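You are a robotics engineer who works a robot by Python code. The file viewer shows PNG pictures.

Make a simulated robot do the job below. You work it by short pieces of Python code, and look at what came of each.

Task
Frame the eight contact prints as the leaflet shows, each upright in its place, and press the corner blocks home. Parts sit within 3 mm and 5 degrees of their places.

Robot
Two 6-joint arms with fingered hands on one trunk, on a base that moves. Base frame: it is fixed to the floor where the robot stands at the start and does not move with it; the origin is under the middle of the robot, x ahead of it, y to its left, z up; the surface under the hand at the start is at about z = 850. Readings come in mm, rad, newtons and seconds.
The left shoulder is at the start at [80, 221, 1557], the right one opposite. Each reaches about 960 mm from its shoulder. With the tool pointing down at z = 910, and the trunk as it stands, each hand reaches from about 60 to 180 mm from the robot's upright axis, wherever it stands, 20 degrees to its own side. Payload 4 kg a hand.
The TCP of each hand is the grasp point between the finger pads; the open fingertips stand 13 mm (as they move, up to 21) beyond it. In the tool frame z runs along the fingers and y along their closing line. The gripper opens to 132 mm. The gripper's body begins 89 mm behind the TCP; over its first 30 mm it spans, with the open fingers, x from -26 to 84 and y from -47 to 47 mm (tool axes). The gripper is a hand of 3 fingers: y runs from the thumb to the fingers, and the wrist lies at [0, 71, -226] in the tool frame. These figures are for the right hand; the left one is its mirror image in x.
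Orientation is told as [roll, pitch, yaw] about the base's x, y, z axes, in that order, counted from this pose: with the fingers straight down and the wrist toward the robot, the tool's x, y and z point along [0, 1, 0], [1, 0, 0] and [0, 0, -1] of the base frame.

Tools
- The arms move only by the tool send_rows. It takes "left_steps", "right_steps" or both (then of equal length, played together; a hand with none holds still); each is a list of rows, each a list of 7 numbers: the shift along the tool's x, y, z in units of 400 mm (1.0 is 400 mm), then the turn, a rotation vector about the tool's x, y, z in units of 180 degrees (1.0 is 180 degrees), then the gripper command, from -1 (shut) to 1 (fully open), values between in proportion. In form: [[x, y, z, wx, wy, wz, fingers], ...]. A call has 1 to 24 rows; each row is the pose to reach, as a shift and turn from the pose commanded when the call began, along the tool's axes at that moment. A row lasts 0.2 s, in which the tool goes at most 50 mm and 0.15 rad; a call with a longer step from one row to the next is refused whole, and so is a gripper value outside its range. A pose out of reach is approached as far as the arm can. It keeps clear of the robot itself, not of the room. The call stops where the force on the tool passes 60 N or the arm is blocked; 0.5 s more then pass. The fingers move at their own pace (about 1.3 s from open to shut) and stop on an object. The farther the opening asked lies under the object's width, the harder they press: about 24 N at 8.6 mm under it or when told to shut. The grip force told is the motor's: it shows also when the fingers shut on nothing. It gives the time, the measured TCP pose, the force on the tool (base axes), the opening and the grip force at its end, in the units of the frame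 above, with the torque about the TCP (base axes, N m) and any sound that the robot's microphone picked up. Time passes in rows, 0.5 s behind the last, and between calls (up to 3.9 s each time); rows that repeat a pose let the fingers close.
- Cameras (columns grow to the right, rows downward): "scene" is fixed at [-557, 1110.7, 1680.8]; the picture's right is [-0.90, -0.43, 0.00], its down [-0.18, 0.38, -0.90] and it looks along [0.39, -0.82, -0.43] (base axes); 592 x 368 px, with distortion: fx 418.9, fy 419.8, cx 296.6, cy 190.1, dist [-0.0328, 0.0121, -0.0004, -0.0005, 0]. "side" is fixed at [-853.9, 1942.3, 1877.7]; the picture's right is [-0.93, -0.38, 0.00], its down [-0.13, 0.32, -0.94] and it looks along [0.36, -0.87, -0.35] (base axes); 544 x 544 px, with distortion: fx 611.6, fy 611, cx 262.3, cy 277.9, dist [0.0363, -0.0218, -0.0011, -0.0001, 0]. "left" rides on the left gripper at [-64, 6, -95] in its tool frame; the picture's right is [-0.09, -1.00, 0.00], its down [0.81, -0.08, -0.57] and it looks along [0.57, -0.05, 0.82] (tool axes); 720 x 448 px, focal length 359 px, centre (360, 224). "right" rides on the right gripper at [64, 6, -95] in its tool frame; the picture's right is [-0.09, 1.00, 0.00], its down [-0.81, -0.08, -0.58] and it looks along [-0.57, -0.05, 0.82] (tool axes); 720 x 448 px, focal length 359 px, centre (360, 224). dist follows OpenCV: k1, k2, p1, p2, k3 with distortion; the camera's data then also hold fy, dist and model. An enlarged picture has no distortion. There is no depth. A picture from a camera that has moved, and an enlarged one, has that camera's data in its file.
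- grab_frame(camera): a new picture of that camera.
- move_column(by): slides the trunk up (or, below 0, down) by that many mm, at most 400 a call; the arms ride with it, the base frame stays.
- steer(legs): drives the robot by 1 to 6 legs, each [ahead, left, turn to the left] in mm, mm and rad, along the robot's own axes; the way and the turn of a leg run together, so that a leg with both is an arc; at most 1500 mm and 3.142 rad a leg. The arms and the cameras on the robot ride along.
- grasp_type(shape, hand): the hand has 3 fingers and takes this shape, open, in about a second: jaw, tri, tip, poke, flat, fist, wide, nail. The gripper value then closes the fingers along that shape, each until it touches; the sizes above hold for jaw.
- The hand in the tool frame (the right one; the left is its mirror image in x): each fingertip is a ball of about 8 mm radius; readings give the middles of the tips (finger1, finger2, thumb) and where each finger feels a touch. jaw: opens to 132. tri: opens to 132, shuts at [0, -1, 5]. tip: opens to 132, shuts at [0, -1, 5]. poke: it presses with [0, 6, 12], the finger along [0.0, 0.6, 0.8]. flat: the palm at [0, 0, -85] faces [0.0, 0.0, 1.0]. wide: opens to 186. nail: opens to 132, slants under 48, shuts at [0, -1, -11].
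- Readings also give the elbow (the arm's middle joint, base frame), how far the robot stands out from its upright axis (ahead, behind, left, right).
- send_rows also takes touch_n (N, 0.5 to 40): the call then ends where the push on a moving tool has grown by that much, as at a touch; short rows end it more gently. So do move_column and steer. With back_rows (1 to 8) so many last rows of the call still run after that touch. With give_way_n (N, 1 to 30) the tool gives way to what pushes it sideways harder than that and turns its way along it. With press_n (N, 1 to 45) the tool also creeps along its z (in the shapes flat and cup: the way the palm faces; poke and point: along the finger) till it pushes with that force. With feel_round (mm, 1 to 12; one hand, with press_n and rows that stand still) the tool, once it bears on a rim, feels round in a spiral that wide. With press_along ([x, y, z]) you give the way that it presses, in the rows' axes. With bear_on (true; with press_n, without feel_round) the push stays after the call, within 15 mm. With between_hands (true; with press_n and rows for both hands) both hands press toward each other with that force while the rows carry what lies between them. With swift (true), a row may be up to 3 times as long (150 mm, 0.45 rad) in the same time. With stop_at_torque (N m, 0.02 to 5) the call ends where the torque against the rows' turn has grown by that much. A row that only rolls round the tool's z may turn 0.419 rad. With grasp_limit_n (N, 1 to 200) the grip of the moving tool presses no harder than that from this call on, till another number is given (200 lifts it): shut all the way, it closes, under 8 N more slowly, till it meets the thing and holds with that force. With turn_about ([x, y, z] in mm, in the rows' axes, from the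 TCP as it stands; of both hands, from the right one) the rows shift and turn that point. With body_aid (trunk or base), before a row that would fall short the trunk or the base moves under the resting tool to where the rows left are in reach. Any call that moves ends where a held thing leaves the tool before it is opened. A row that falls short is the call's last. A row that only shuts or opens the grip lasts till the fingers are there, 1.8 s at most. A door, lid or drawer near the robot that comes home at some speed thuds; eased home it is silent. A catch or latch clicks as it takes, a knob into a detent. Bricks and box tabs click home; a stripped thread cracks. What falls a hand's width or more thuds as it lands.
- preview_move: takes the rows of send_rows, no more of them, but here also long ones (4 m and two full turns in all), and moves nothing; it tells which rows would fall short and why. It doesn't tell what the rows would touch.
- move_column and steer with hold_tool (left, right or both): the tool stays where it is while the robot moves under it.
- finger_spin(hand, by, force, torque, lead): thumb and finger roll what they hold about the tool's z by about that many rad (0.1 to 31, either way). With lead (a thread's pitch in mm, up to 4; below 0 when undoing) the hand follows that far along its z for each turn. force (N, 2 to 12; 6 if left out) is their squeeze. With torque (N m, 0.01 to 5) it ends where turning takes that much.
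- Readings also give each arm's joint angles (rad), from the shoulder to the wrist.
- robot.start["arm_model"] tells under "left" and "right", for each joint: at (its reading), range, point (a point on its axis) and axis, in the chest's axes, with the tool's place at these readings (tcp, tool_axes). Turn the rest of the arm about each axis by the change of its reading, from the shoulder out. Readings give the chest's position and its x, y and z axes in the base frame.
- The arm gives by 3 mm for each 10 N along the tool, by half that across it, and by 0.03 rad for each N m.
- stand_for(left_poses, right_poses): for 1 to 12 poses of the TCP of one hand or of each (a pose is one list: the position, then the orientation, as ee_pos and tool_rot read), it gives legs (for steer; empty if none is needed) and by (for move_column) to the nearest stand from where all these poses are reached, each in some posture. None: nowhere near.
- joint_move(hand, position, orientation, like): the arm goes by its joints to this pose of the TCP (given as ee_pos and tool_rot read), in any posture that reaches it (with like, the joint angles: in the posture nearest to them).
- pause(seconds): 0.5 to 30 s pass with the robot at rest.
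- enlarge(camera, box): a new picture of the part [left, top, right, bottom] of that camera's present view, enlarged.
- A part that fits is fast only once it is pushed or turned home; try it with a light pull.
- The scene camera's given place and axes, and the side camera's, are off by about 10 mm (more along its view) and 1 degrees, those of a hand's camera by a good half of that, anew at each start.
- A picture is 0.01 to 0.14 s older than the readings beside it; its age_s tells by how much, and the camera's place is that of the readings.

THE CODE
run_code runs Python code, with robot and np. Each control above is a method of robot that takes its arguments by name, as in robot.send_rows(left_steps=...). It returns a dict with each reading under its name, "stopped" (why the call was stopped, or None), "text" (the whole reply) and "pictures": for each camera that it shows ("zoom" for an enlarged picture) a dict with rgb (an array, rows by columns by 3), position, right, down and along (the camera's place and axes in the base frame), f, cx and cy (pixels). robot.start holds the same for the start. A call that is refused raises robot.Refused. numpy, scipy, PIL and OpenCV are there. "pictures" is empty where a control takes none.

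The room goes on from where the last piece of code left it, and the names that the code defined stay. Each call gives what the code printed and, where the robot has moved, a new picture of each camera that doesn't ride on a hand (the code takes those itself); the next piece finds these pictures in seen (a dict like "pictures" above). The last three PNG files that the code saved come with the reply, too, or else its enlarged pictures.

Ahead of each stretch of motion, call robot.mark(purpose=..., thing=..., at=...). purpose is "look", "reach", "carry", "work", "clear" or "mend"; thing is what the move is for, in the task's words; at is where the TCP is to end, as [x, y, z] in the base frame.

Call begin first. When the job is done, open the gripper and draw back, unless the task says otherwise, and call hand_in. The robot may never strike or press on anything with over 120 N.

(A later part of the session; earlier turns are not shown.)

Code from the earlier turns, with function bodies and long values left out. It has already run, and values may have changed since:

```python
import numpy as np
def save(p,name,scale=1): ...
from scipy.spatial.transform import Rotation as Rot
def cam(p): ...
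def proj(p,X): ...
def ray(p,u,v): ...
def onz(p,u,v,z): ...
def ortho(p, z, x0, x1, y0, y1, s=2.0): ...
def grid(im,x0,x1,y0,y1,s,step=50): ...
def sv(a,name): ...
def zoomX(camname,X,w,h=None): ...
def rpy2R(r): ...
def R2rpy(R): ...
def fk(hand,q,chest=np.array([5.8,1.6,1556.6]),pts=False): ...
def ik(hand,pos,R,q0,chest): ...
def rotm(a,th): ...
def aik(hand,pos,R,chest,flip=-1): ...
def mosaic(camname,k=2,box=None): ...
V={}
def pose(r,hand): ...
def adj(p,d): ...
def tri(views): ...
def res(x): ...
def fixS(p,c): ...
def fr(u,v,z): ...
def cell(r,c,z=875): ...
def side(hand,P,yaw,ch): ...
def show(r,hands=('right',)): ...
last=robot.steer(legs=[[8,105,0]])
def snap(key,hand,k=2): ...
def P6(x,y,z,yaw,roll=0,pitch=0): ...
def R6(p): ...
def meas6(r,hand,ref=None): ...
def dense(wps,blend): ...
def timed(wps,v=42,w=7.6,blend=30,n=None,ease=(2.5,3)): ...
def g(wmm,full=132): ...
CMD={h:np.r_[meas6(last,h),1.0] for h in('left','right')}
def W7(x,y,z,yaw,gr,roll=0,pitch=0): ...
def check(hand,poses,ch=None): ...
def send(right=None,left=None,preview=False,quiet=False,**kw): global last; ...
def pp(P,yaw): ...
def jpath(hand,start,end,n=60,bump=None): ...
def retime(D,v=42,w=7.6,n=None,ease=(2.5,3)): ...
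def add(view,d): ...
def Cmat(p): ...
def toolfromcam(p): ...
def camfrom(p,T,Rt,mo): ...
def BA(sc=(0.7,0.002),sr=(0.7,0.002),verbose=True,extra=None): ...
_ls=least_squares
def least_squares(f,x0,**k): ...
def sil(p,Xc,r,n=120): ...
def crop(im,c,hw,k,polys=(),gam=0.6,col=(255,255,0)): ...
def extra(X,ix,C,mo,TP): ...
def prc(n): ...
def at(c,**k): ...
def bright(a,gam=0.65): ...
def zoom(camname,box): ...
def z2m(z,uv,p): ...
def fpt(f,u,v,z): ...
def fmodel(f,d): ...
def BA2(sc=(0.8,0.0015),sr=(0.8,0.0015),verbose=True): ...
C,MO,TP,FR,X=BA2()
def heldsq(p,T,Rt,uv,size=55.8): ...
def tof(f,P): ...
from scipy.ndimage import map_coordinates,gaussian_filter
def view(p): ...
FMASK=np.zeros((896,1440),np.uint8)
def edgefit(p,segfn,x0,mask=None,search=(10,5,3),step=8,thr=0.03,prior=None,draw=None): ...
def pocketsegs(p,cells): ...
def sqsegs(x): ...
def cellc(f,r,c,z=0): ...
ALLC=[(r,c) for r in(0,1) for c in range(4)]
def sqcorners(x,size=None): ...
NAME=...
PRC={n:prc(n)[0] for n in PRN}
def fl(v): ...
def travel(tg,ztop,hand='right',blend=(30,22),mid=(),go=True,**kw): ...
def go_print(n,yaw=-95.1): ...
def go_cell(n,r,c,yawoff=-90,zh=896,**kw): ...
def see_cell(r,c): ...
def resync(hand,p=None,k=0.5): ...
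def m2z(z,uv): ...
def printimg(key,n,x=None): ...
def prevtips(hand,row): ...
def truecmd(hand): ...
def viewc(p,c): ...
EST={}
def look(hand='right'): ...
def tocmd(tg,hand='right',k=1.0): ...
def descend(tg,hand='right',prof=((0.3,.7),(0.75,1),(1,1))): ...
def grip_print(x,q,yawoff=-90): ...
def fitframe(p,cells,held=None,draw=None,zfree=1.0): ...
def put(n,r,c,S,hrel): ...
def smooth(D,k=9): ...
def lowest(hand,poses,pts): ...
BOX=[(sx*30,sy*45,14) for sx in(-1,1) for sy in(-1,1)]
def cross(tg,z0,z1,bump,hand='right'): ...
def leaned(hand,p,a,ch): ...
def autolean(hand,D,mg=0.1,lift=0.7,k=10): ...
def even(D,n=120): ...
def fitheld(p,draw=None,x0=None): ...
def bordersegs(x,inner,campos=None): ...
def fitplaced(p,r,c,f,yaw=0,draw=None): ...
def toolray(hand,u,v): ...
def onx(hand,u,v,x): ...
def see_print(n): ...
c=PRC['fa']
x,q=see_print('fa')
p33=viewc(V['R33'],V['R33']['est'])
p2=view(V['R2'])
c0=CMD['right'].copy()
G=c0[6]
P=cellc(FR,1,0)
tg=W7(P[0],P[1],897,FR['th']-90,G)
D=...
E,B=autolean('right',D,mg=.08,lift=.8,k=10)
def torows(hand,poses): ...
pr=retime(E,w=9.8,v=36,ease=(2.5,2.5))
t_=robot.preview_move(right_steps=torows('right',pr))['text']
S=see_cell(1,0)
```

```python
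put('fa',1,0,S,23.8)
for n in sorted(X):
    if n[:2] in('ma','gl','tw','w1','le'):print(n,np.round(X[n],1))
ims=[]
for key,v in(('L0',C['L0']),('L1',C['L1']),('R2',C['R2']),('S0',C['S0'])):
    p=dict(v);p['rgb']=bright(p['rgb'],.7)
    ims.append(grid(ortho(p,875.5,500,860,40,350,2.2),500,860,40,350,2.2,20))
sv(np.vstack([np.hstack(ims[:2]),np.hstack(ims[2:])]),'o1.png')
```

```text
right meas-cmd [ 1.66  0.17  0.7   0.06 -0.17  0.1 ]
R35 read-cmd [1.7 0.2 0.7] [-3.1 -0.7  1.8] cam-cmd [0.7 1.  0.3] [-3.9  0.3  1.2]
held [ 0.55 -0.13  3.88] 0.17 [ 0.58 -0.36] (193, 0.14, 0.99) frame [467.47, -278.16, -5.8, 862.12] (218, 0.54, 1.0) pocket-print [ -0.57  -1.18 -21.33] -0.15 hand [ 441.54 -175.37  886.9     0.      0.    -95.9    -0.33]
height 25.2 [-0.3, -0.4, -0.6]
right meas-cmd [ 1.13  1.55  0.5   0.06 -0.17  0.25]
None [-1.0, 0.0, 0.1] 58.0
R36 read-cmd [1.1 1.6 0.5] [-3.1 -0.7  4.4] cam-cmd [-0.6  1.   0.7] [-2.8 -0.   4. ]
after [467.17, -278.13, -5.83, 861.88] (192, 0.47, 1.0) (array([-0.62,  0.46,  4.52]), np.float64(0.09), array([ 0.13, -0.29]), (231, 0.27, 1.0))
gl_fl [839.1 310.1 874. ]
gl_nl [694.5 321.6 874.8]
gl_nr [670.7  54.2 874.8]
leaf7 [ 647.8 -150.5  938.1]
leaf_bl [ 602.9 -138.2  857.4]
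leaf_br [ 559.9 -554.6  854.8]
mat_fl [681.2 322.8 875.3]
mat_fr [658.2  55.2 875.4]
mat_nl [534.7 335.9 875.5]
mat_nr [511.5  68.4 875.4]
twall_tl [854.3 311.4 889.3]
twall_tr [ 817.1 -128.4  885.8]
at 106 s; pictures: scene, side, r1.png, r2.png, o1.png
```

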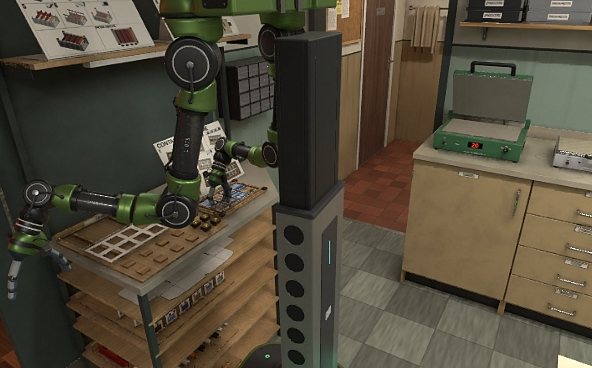

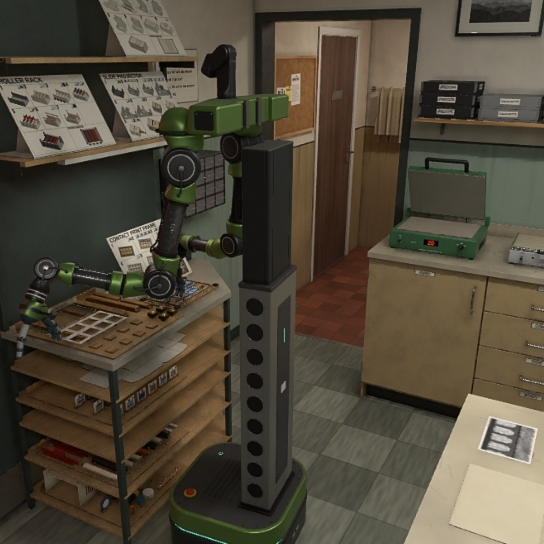

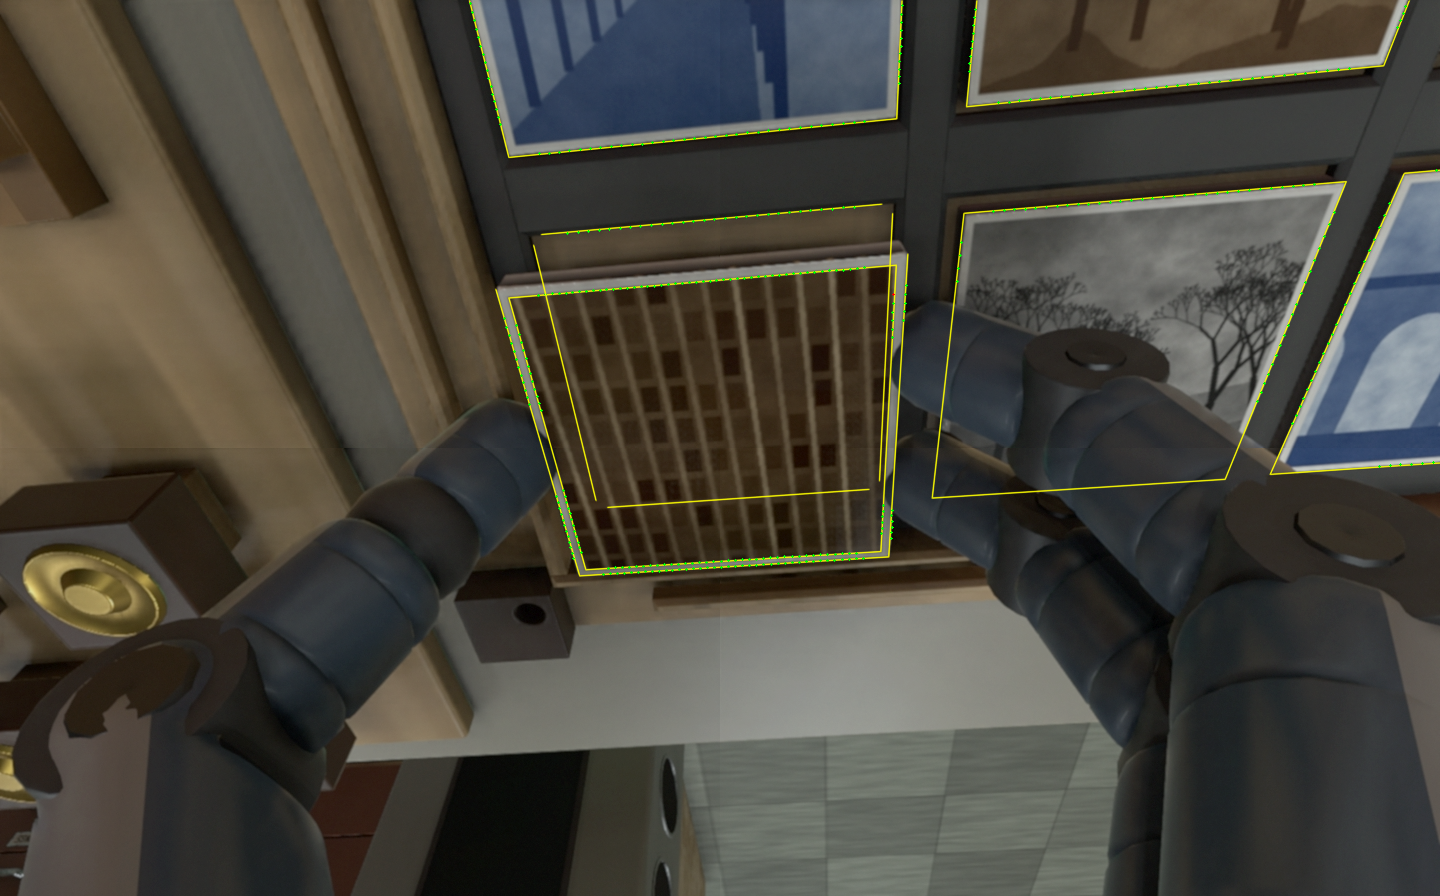

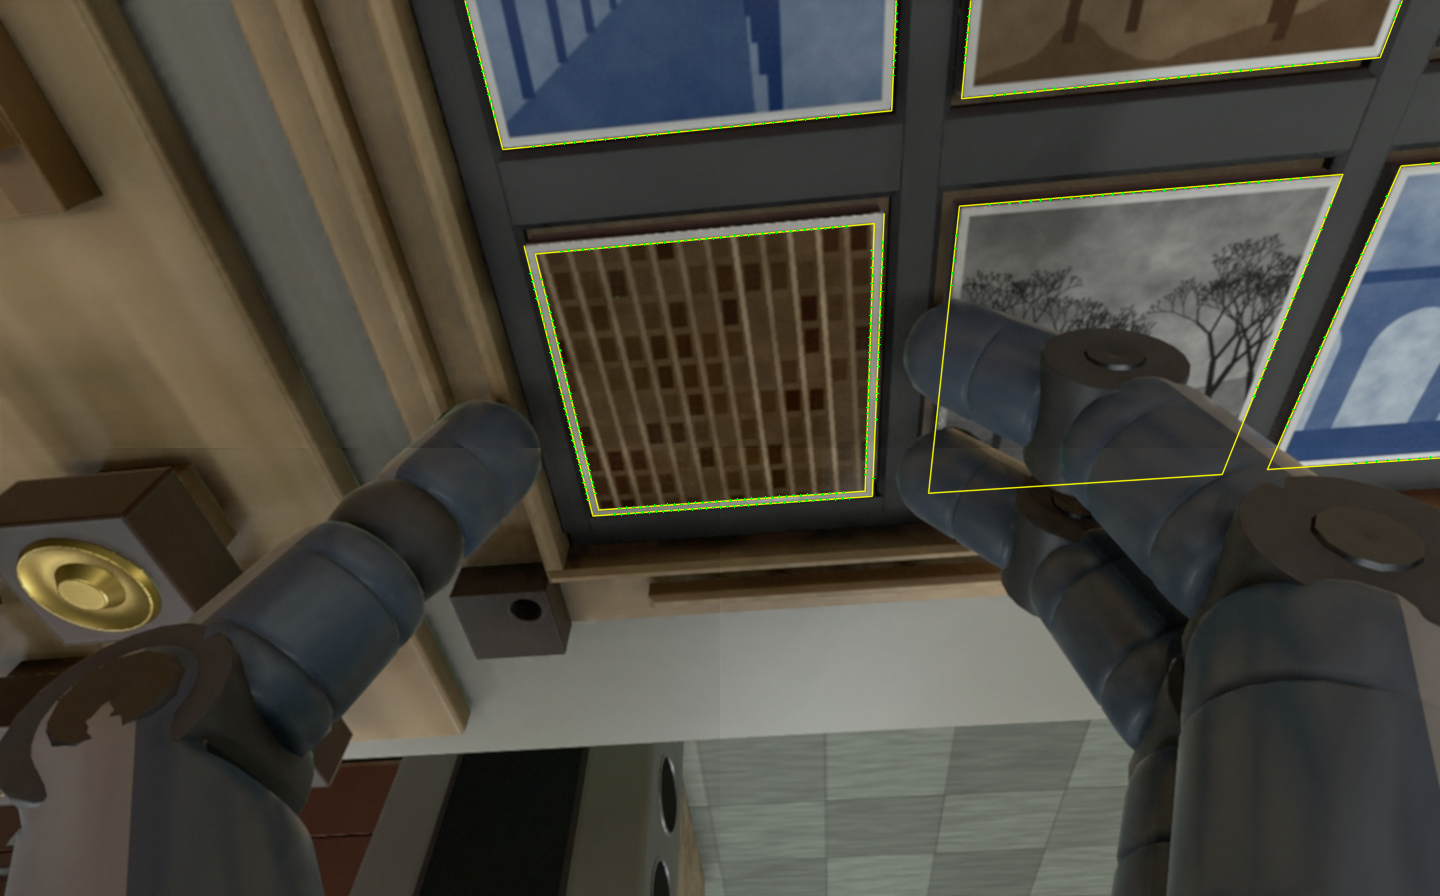

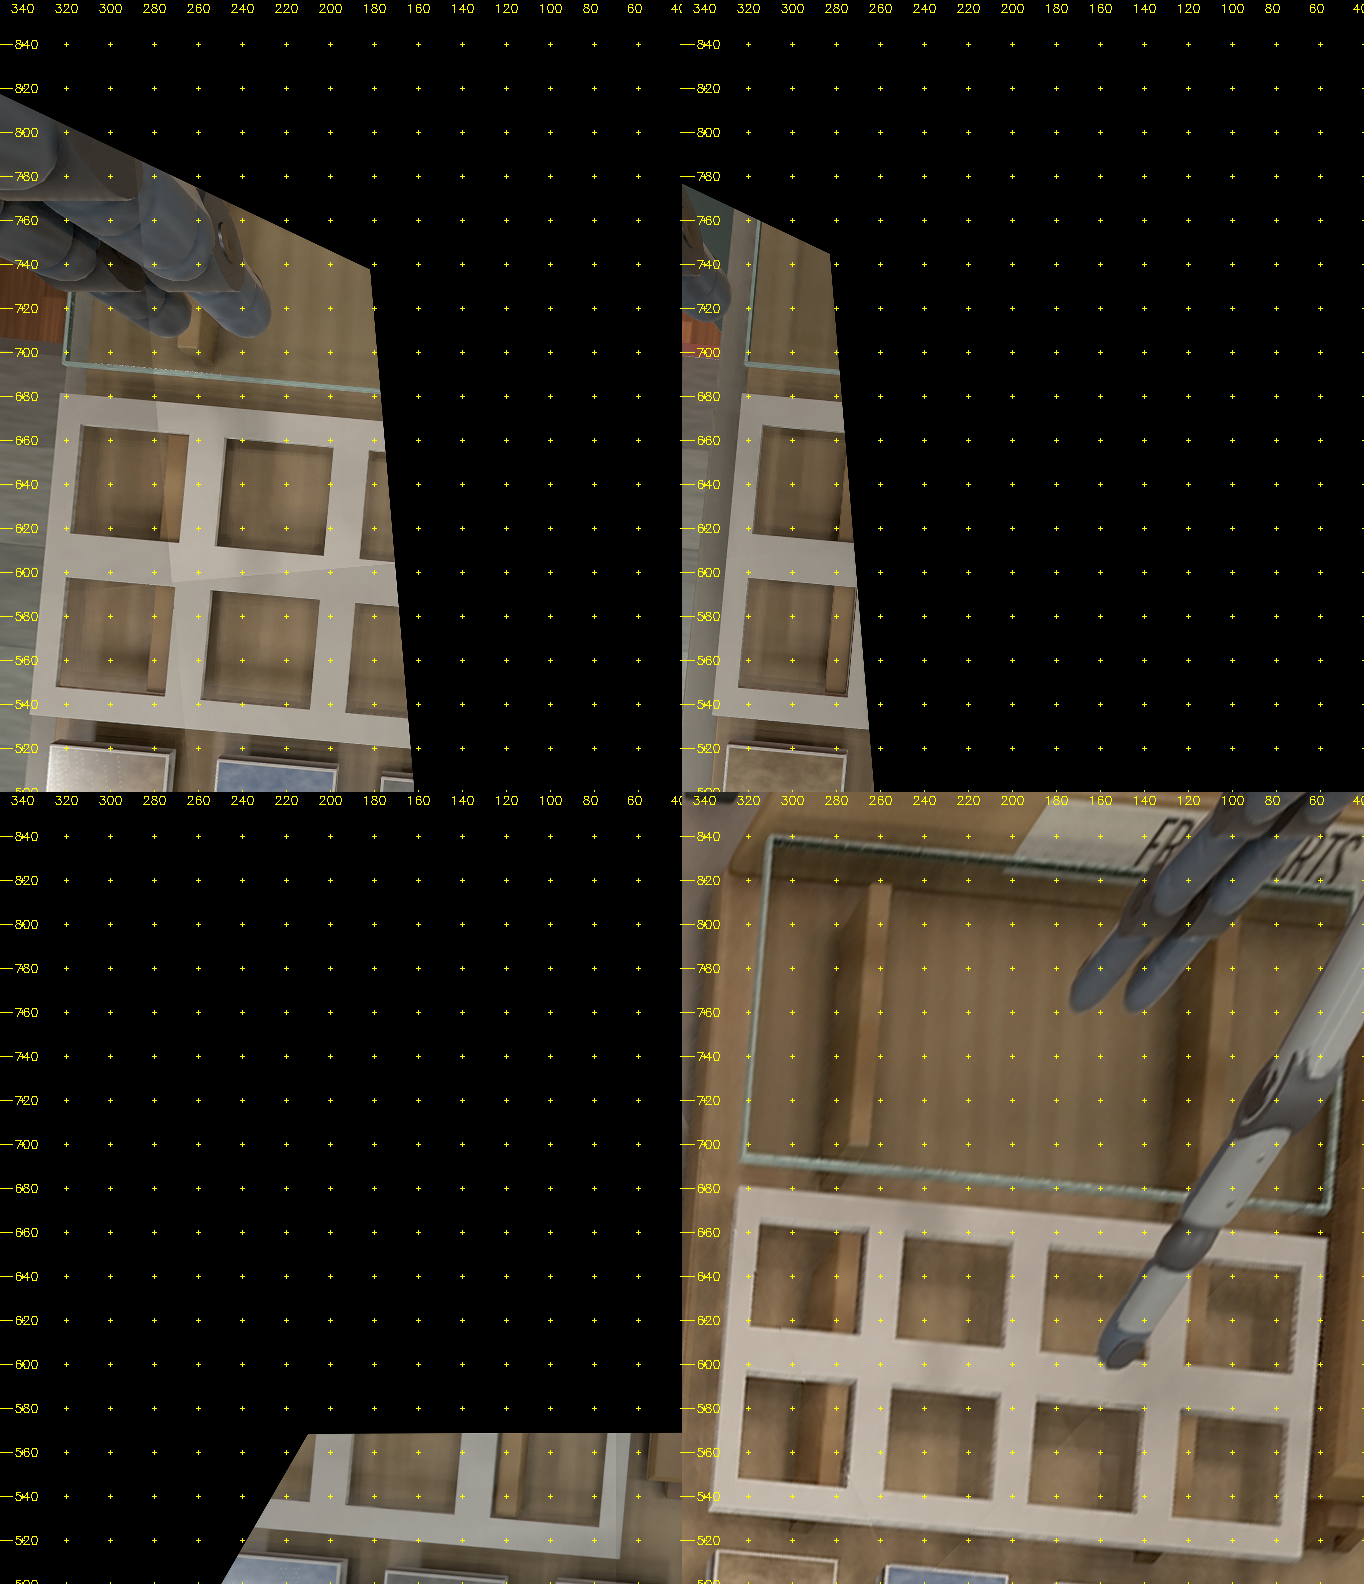

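```python
FR.update(x=467.6,y=-278.0,th=-5.75,z=861.9)
MAT=dict(hu=73.4,hv=134.3,pu=70,pv=66,w=25,t=2)
def matsegs(x,campos,M=None,outer=True):
    M=M or MAT
    R=Rot.from_euler('xyz',np.radians([x[4],x[5],x[3]])).as_matrix();o=np.array(x[:3]);pt=lambda u,v,z=0:o+R@np.array([u,v,z]);S=[]
    cu=(np.array(campos)-matsegs.o)@matsegs.R
    for r,c in ALLC:
        uc,vc=(0.5-r)*M['pu'],(1.5-c)*M['pv'];w=M['w'];h=w-2
        for sg in(1,-1):
            if sg*(cu[0]-uc)>w or matsegs.all:S.append((pt(uc+sg*w,vc-h),pt(uc+sg*w,vc+h),pt(uc+sg*(w+5),vc)))
            if sg*(cu[1]-vc)>w or matsegs.all:S.append((pt(uc-h,vc+sg*w),pt(uc+h,vc+sg*w),pt(uc,vc+sg*(w+5))))
    if outer:
      for sg in(1,-1):
        S.append((pt(sg*M['hu'],-M['hv']),pt(sg*M['hu'],M['hv']),pt(0,0)));S.append((pt(-M['hu'],sg*M['hv']),pt(M['hu'],sg*M['hv']),pt(0,0)))
    return S
def fitmat(p,x0,mask,draw=None,search=(14,6,3),all=True,prior=(5,5,2,3,1,1),outer=True):
    matsegs.o=np.array(x0[:3]);matsegs.R=Rot.from_euler('z',np.radians(x0[3])).as_matrix();matsegs.all=all
    return edgefit(p,lambda y:matsegs(y,p['position'],outer=outer),x0,mask,search=search,prior=list(prior),draw=draw,thr=.08,step=14)
M0=[596.4,195.6,875.4,-5.0,0,0]
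for key in('L0','R2','R33','R3'):
    p=view(V[key]) if key[0]=='R' else dict(C[key],gray=gaussian_filter(np.log(C[key]['rgb'].astype(float).mean(2)+8),0.8))
    x,q=fitmat(p,M0,FMASK if key[0]=='R' else None);print(key,np.round(x,2),q)
    if key=='L0':
        y,q=edgefit(p,lambda y:matsegs(x,p['position'],dict(zip(('hu','hv','pu','pv','w'),y))),[73.4,134.3,70,66,25],None,search=(5,3),thr=.08);print(np.round(y,2),q)
z=zoomX('scene',[520,200,875],30);save(z,'z1.png',2);print(z['f'])
for ps in([W7(592,191,z,-142.2,0) for z in(880,900,925)],[W7(463,-282,z,-143,0) for z in(880,925)]):print(check('right',ps),[np.round(aik('right',p[:3],R6(p),np.array(last['chest position']))[0],2) for p in ps[:1]])
pr=travel(W7(592,191,903,-142.2,g(56)),922,go=False);send(right=np.vstack([pr,at(pr[-1],z=880)]),preview=True)
```

```text
L0 [596.65 195.55 875.73  -5.05  -0.02   0.37] (324, 0.3, 0.93)
[ 73.46 134.41  69.67  65.86  24.8 ] (558, 0.16, 0.89)
R2 [597.24 196.05 874.7   -4.94  -0.07   1.72] (160, 0.43, 0.86)
R33 [594.86 195.98 874.83  -5.02   0.03   0.21] (73, 0.43, 0.95)
R3 [596.57 195.6  876.39  -4.91  -0.3    0.31] (96, 0.11, 1.0)
6431.1
0.08/0.79 0.06/0.9 0.05/1.02 [array([-0.53,  0.48,  0.  ,  0.79,  0.15, -0.58,  2.92])]
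0.75/1.43 0.65/1.59 [array([ 0.57,  0.02,  0.  ,  1.43,  0.69, -1.25,  1.77])]
14 0.34/1.51 0.31/1.57 0.35/1.61 0.47/1.61 0.59/1.6 0.71/1.57 0.82/1.53 0.77/1.47 0.61/1.4 0.44/1.3 0.27/1.19 0.12/1.07 0.06/0.95 0.06/0.92
every row is in reach
right fingertips at the last pose, as now bent (base frame): [[570.0, 159.0, 875.0], [556.0, 178.0, 875.0], [622.0, 214.0, 876.0]]
at 106 s; pictures: scene, side, z1.png
```

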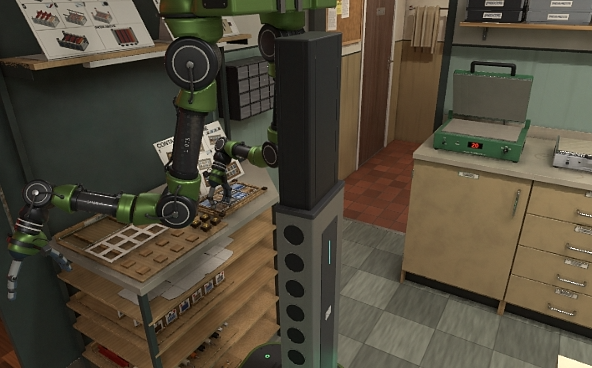

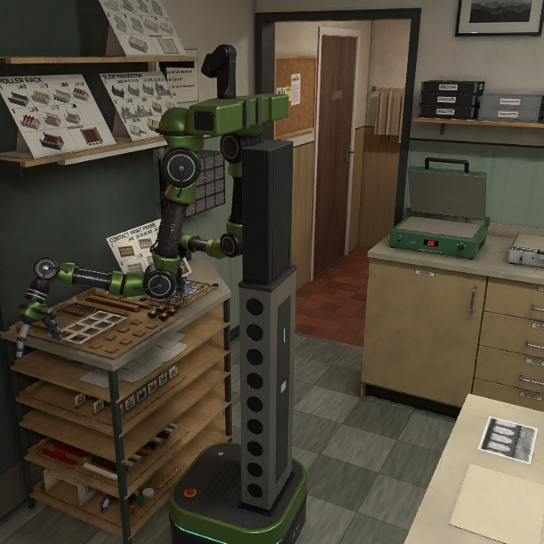

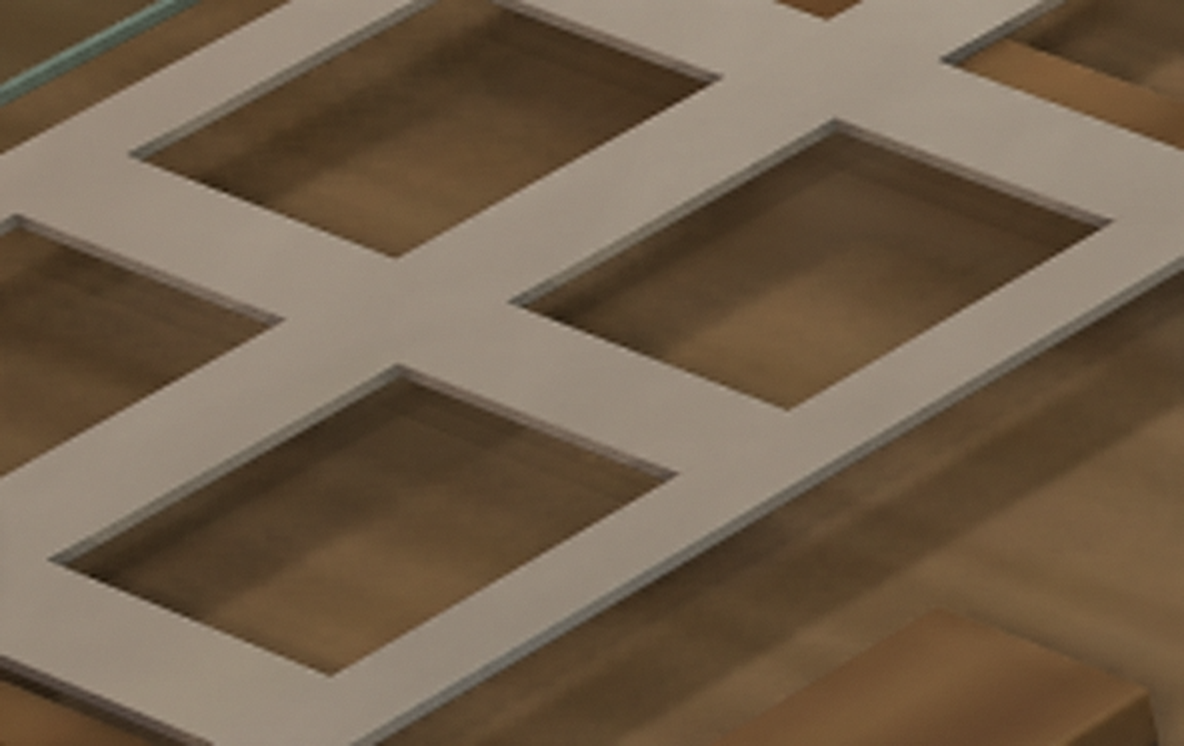

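```python
MAT.update(pu=69.9,pv=65.95,w=24.9)
def fmask(w):
    s=int(round((52.5-w)/2*6.6));m=np.zeros((896,1440),np.uint8)
    L=FMASK.copy();L[:,720:]=0;R=FMASK.copy();R[:,:720]=0
    for k in(s,s//2,s//4):m|=np.roll(L,k,1)*(np.arange(1440)<800).astype(np.uint8)|np.roll(R,-k,1)*(np.arange(1440)>640).astype(np.uint8)
    return m
robot.mark(purpose='reach',thing='mat',at=[592.,191.,879.])
send(right=pr)
p=look();im=bright(p['rgb'],.8);x,q=fitmat(p,M0,fmask(56),im);print(np.round(x,2),q,np.round(EST['right'],2));sv(im,'r1.png')
```

```text
right meas-cmd [ 0.4   0.2  -0.3  -0.11 -0.06  0.28]
t 110.4 stopped None chest [9.9, 105.1, 1556.2] base [4.5, 98.2, 0.002]
  right [592.4, 191.2, 902.7] [  -0.11   -0.06 -141.92] F [-0.4, 0.3, -1.0] M [0.0, -0.01, -0.02] w 55.4 gf 0.1
   tips [[12.3, 36.4, 4.8], [-12.5, 36.7, 5.0], [-0.3, -37.4, 3.9]] q [-0.538, 0.435, 0.0, 0.944, 0.131, -0.688, 2.943]
  * right joints allow a turn about the tool's z of [0.0, -1.222]
R37 read-cmd [ 0.4  0.2 -0.3] [1.  2.  4.9] cam-cmd [0.4 2.5 0.1] [1.5 2.5 2.4]
[596.14 195.37 875.13  -5.07   0.06  -0.01] (331, 0.39, 0.79) [ 592.34  192.22  902.89   -0.12   -0.05 -142.01   -0.15]
at 110 s; pictures: scene, side, r1.png
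```

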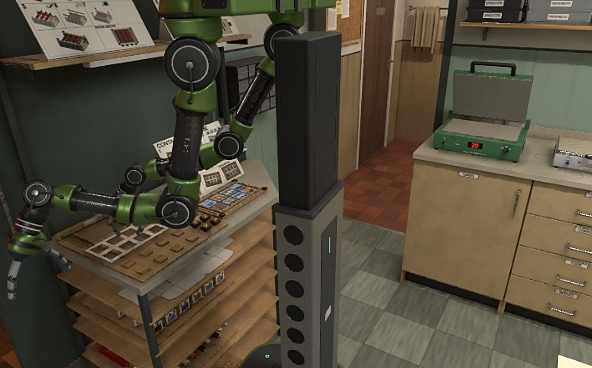

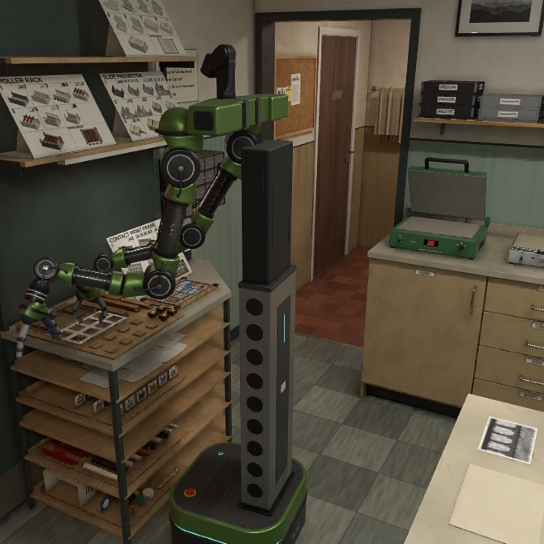

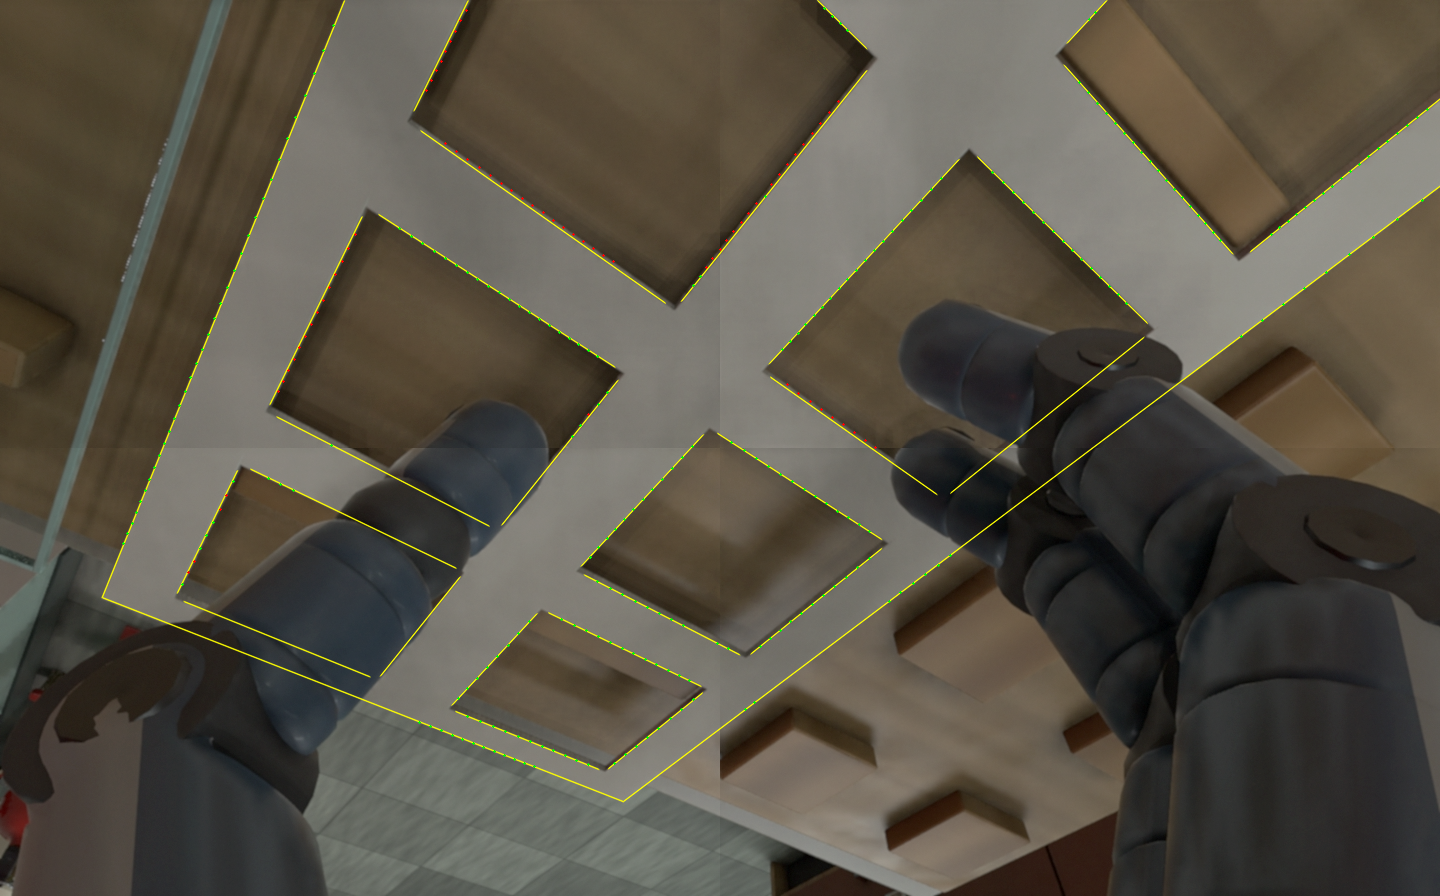

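```python
t_=np.radians(x[3]);du,dv=-3.9,-4.2
tg=W7(x[0]+du*np.cos(t_)-dv*np.sin(t_),x[1]+du*np.sin(t_)+dv*np.cos(t_),x[2]-1+4.2,x[3]-137.2,CMD['right'][6]);tg=tocmd(tg,k=.7);tg[3:5]=0;print(tg)
r=send(right=descend(tg,prof=((0.2,.6),(0.55,1),(0.85,1),(1,1),(1,1)))+[at(tg,g=g(30))],grasp_limit_n=8)
p=look();im=bright(p['rgb'],.8);x,q=fitmat(p,x,fmask(42),im,all=False);print(np.round(x,2),q,np.round(EST['right'],2),'in tool',np.round(p['Rtt'].T@(x[:3]-p['Tt']),2));sv(im,'r1.png')
```

```text
[ 591.65112036  190.68328163  878.40058562    0.            0.         -142.40153454   -0.15151515]
right meas-cmd [-0.95 -1.08 -0.1  -0.17 -0.11  0.02]
t 112.7 stopped None chest [10.0, 105.2, 1556.2] base [4.5, 98.2, 0.002]
  right [590.7, 189.6, 878.3] [  -0.17   -0.11 -142.38] F [0.0, -0.2, 0.2] M [0.01, 0.0, 0.0] w 38.7 gf 8.4
   tips [[12.2, 28.0, 5.2], [-11.7, 26.4, 5.2], [-0.2, -28.0, 4.0]] q [-0.536, 0.461, 0.0, 0.826, 0.136, -0.597, 2.937]
  * left_mean force [-0.07, 0.05, 0.11]
  * right_mean force [0.2, 0.22, 0.03]
  * right_touch [[15.8, 22.6, 4.2], [-15.4, 23.3, 4.3], [0.2, -22.4, 4.0]]
  * right joints allow a turn about the tool's z of [0.0, -0.873]
R38 read-cmd [-1.  -1.1 -0.1] [1.2 3.4 0.4] cam-cmd [-1.7 -0.3 -0.8] [-1.4  5.3 -1. ]
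[594.33 193.2  875.82  -5.16  -0.15   0.4 ] (160, 0.21, 1.0) [ 590.46  190.05  878.     -0.13   -0.18 -142.42   -0.55] in tool [-0.13 -5.    2.16]
at 113 s; pictures: scene, side, r1.png
```

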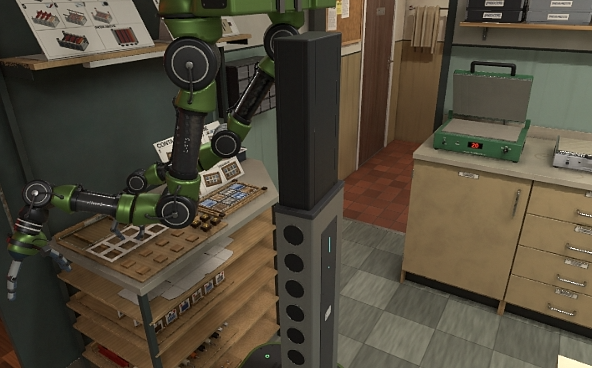

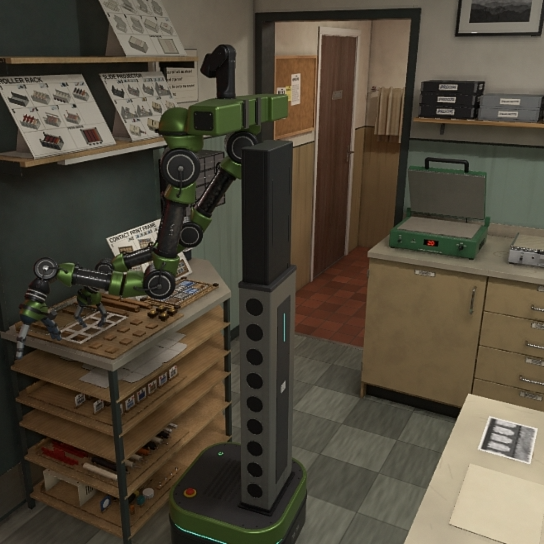

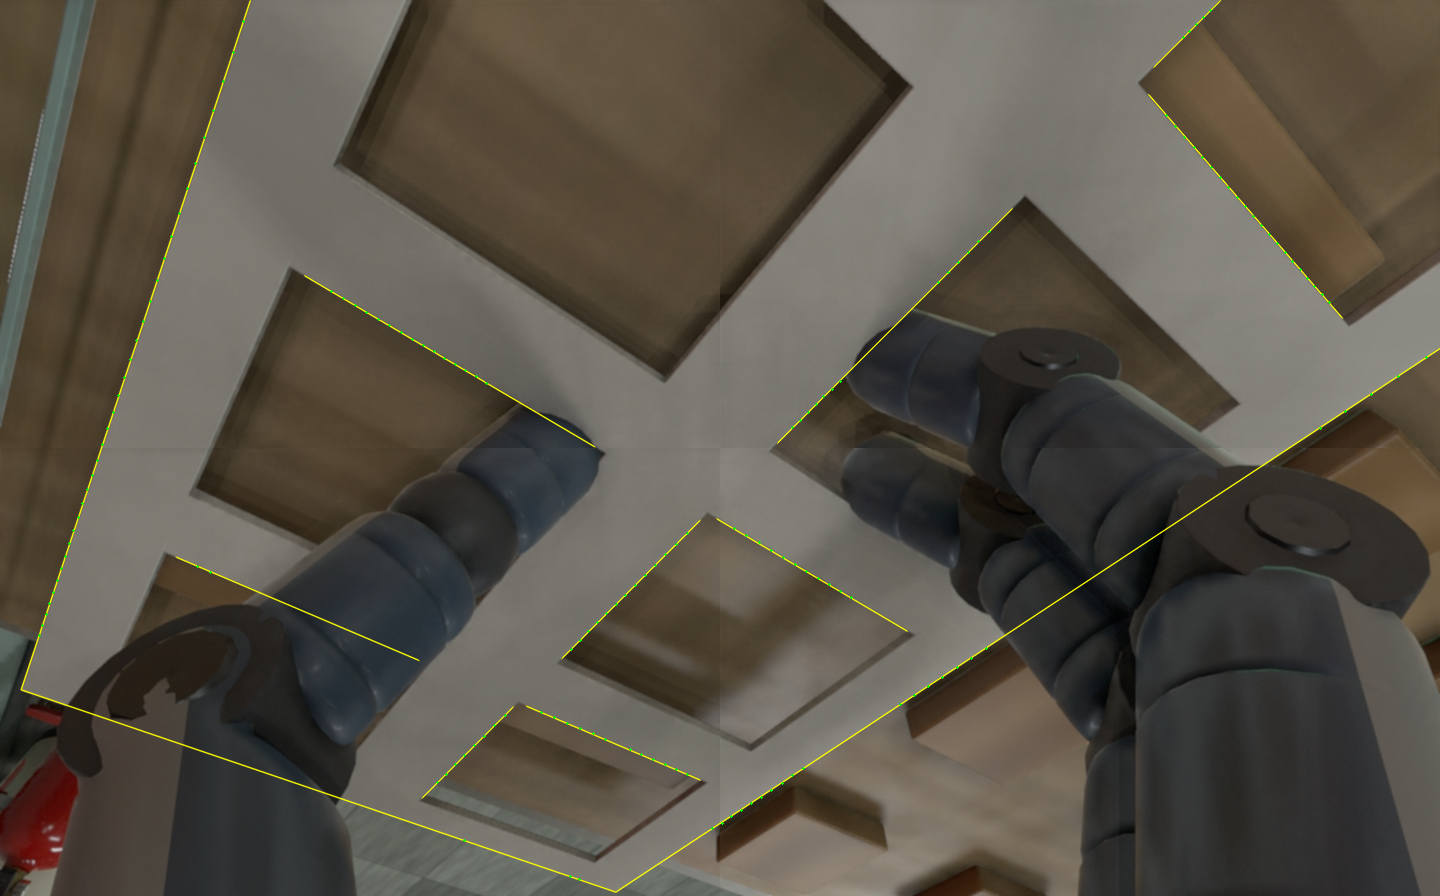

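```python
MT=p['Rtt'].T@(x[:3]-p['Tt']);myaw=x[3]-EST['right'][5]
c0=CMD['right'].copy();tg=W7(0,0,895,FR['th']-myaw,c0[6]);tg[:2]=(np.array([FR['x'],FR['y'],0])-R6(tg)@MT)[:2]
D=dense([c0,at(c0,z=920),W7(505,10,920,-142.5,c0[6]),at(tg,z=918),tg],[28,90,20]);pr=retime(D,v=34,ease=(4.5,4));print(len(pr),check('right',pr))
robot.mark(purpose='carry',thing='mat',at=[float(tg[0]),float(tg[1]),880.])
send(right=pr)
p=look();im=bright(p['rgb'],.8);x0=np.r_[p['Tt']+p['Rtt']@MT,EST['right'][5]+myaw,0,0]
x,q=fitmat(p,x0,fmask(40),im,all=False,search=(20,8,3),prior=(5,5,3,3,3,3));print(np.round(x,2),q,np.round(EST['right'],2),'in tool',np.round(p['Rtt'].T@(x[:3]-p['Tt']),2));sv(im,'r1.png')
```

```text
21 0.08/0.81 0.07/0.87 0.06/0.98 0.08/1.12 0.13/1.24 0.18/1.34 0.24/1.43 0.3/1.5 0.38/1.56 0.46/1.6 0.55/1.64 0.64/1.65 0.74/1.66 0.82/1.66 0.83/1.65 0.78/1.64 0.73/1.61 0.69/1.58 0.69/1.54 0.71/1.5 0.72/1.48
right meas-cmd [ 1.92 19.91 22.2   0.17  0.17  0.17]
t 117.1 stopped stopped in row 20 (right hand): the held thing left the tool; the commanded pose is now the measured one chest [10.8, 102.8, 1556.5] base [4.5, 98.2, 0.002]
  right [465.6, -261.2, 917.2] [   0.17    0.17 -142.84] F [0.3, -0.4, -0.2] M [-0.02, 0.05, 0.01] w 29.8 gf 0.0
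   tips [[11.8, 23.1, 4.9], [-13.1, 22.5, 5.2], [0.2, -23.5, 3.3]] q [0.527, -0.026, 0.0, 1.597, 0.661, -1.316, 1.878]
  * right joints allow a turn about the tool's z of [0.873, -1.222]
  * stopped in row 20 (right hand) the held thing left the tool; the commanded pose is now the measured one
R39 read-cmd [0. 0. 0.] [0. 0. 0.] cam-cmd [ 1.2 -0.2 -0.5] [ 0.3  0.7 -1.7]
[ 470.94 -256.19  912.44   -3.67    0.2     0.33] (30, 1.04, 0.63) [ 466.16 -261.31  916.96    0.16    0.16 -142.88   -0.55] in tool [-1.21 -6.89  4.53]
at 117 s; pictures: scene, side, r1.png
```

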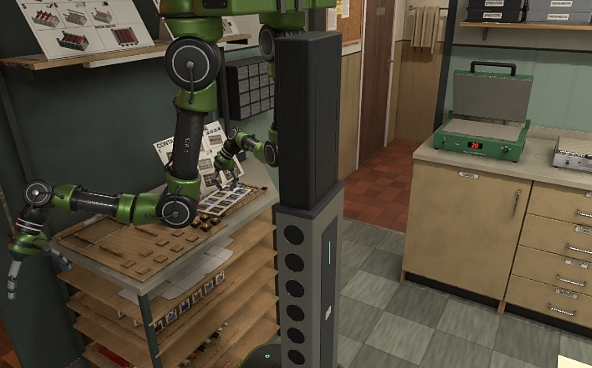

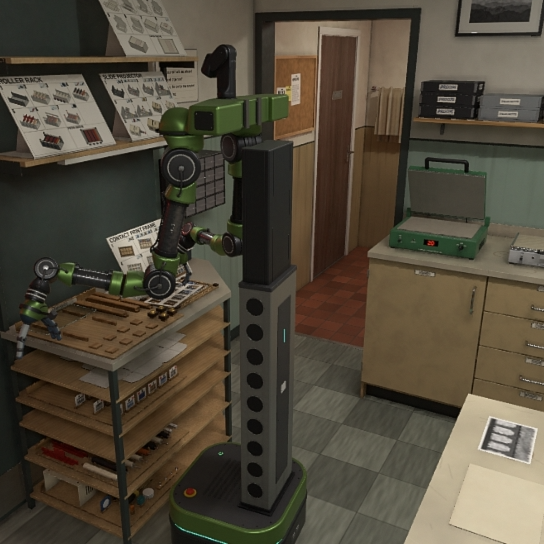

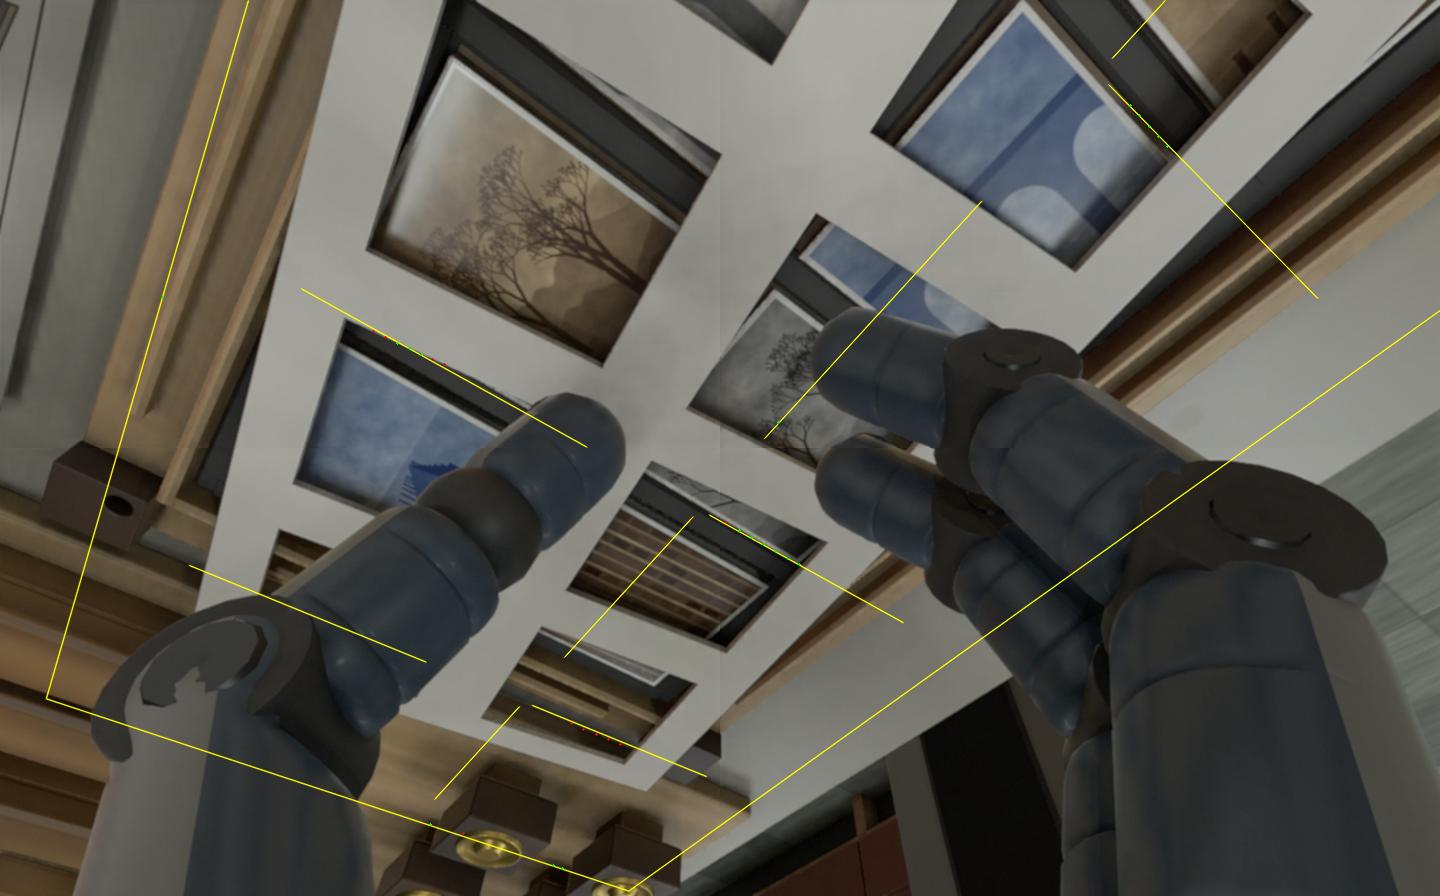

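```python
truecmd('right')
p=look()
pts={(0,2,-1,1):(603,367),(0,2,1,1):(365,251),(0,2,-1,-1):(721,155),(0,1,1,-1):(343,319),(0,1,1,1):(294,485),(1,1,1,-1):(649,461),(1,1,-1,-1):(827,542),(1,1,1,1):(566,590),(1,1,-1,1):(727,652),(1,2,1,1):(686,407),(1,2,1,-1):(816,214),(1,3,1,1):(871,131),(1,3,-1,1):(1076,271),(1,0,1,-1):(541,627),(1,0,-1,-1):(697,683),(0,3,-1,1):(772,66)}
def matpt(x,u,v,z=0): return np.array(x[:3])+Rot.from_euler('xyz',np.radians([x[4],x[5],x[3]])).as_matrix()@[u,v,z]
def f_(x): return np.array([proj(p,matpt(x,(0.5-r)*MAT['pu']+su*MAT['w'],(1.5-c)*MAT['pv']+s2*MAT['w']))[0]-uv for (r,c,su,s2),uv in pts.items()]).ravel()
s=_ls(f_,[470,-235,872,0,0,0]);print(np.round(s.x,2),np.abs(s.fun).max())
im=bright(p['rgb'],.8);x,q=fitmat(p,s.x,fmask(30),im,all=False,search=(6,3),prior=(5,5,3,3,3,3));print(np.round(x,2),q)
for nm,u,v in(('centre',0,0),('FL',1,1),('FR',1,-1),('NL',-1,1),('NR',-1,-1)):print(nm,np.round(tof(FR,matpt(x,u*MAT['hu'],v*MAT['hv'],-2)),1))
sv(im,'r1.png');XM=x.copy()
z=zoomX('scene',[468,-250,870],75);save(z,'z1.png',2)
z=zoomX('side',[468,-250,870],70);save(z,'z2.png',2)
```

```text
truecmd [ 466.56 -260.59  916.16    0.15    0.28 -142.93] was [ 465.6  -261.2   917.2     0.17    0.17 -142.84] rms 0.25
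R40 read-cmd [-1.  -0.6  1. ] [-1.5  1.3  1.6] cam-cmd [ 0.3 -0.9  0.5] [-1.2  2.  -0.1]
[ 472.6  -233.02  873.19    1.53   -0.11   -0.29] 2.517522016346561
[ 472.69 -233.1   873.48    1.49   -0.03   -0.15] (194, 0.25, 0.98)
centre [ 0.6 45.2  9.6]
FL [ 56.5 187.7   9.7]
FR [ 90.3 -78.8   9.8]
NL [-89.2 169.2   9.3]
NR [-55.3 -97.3   9.5]
at 117 s; pictures: scene, side, r1.png, z1.png, z2.png
```

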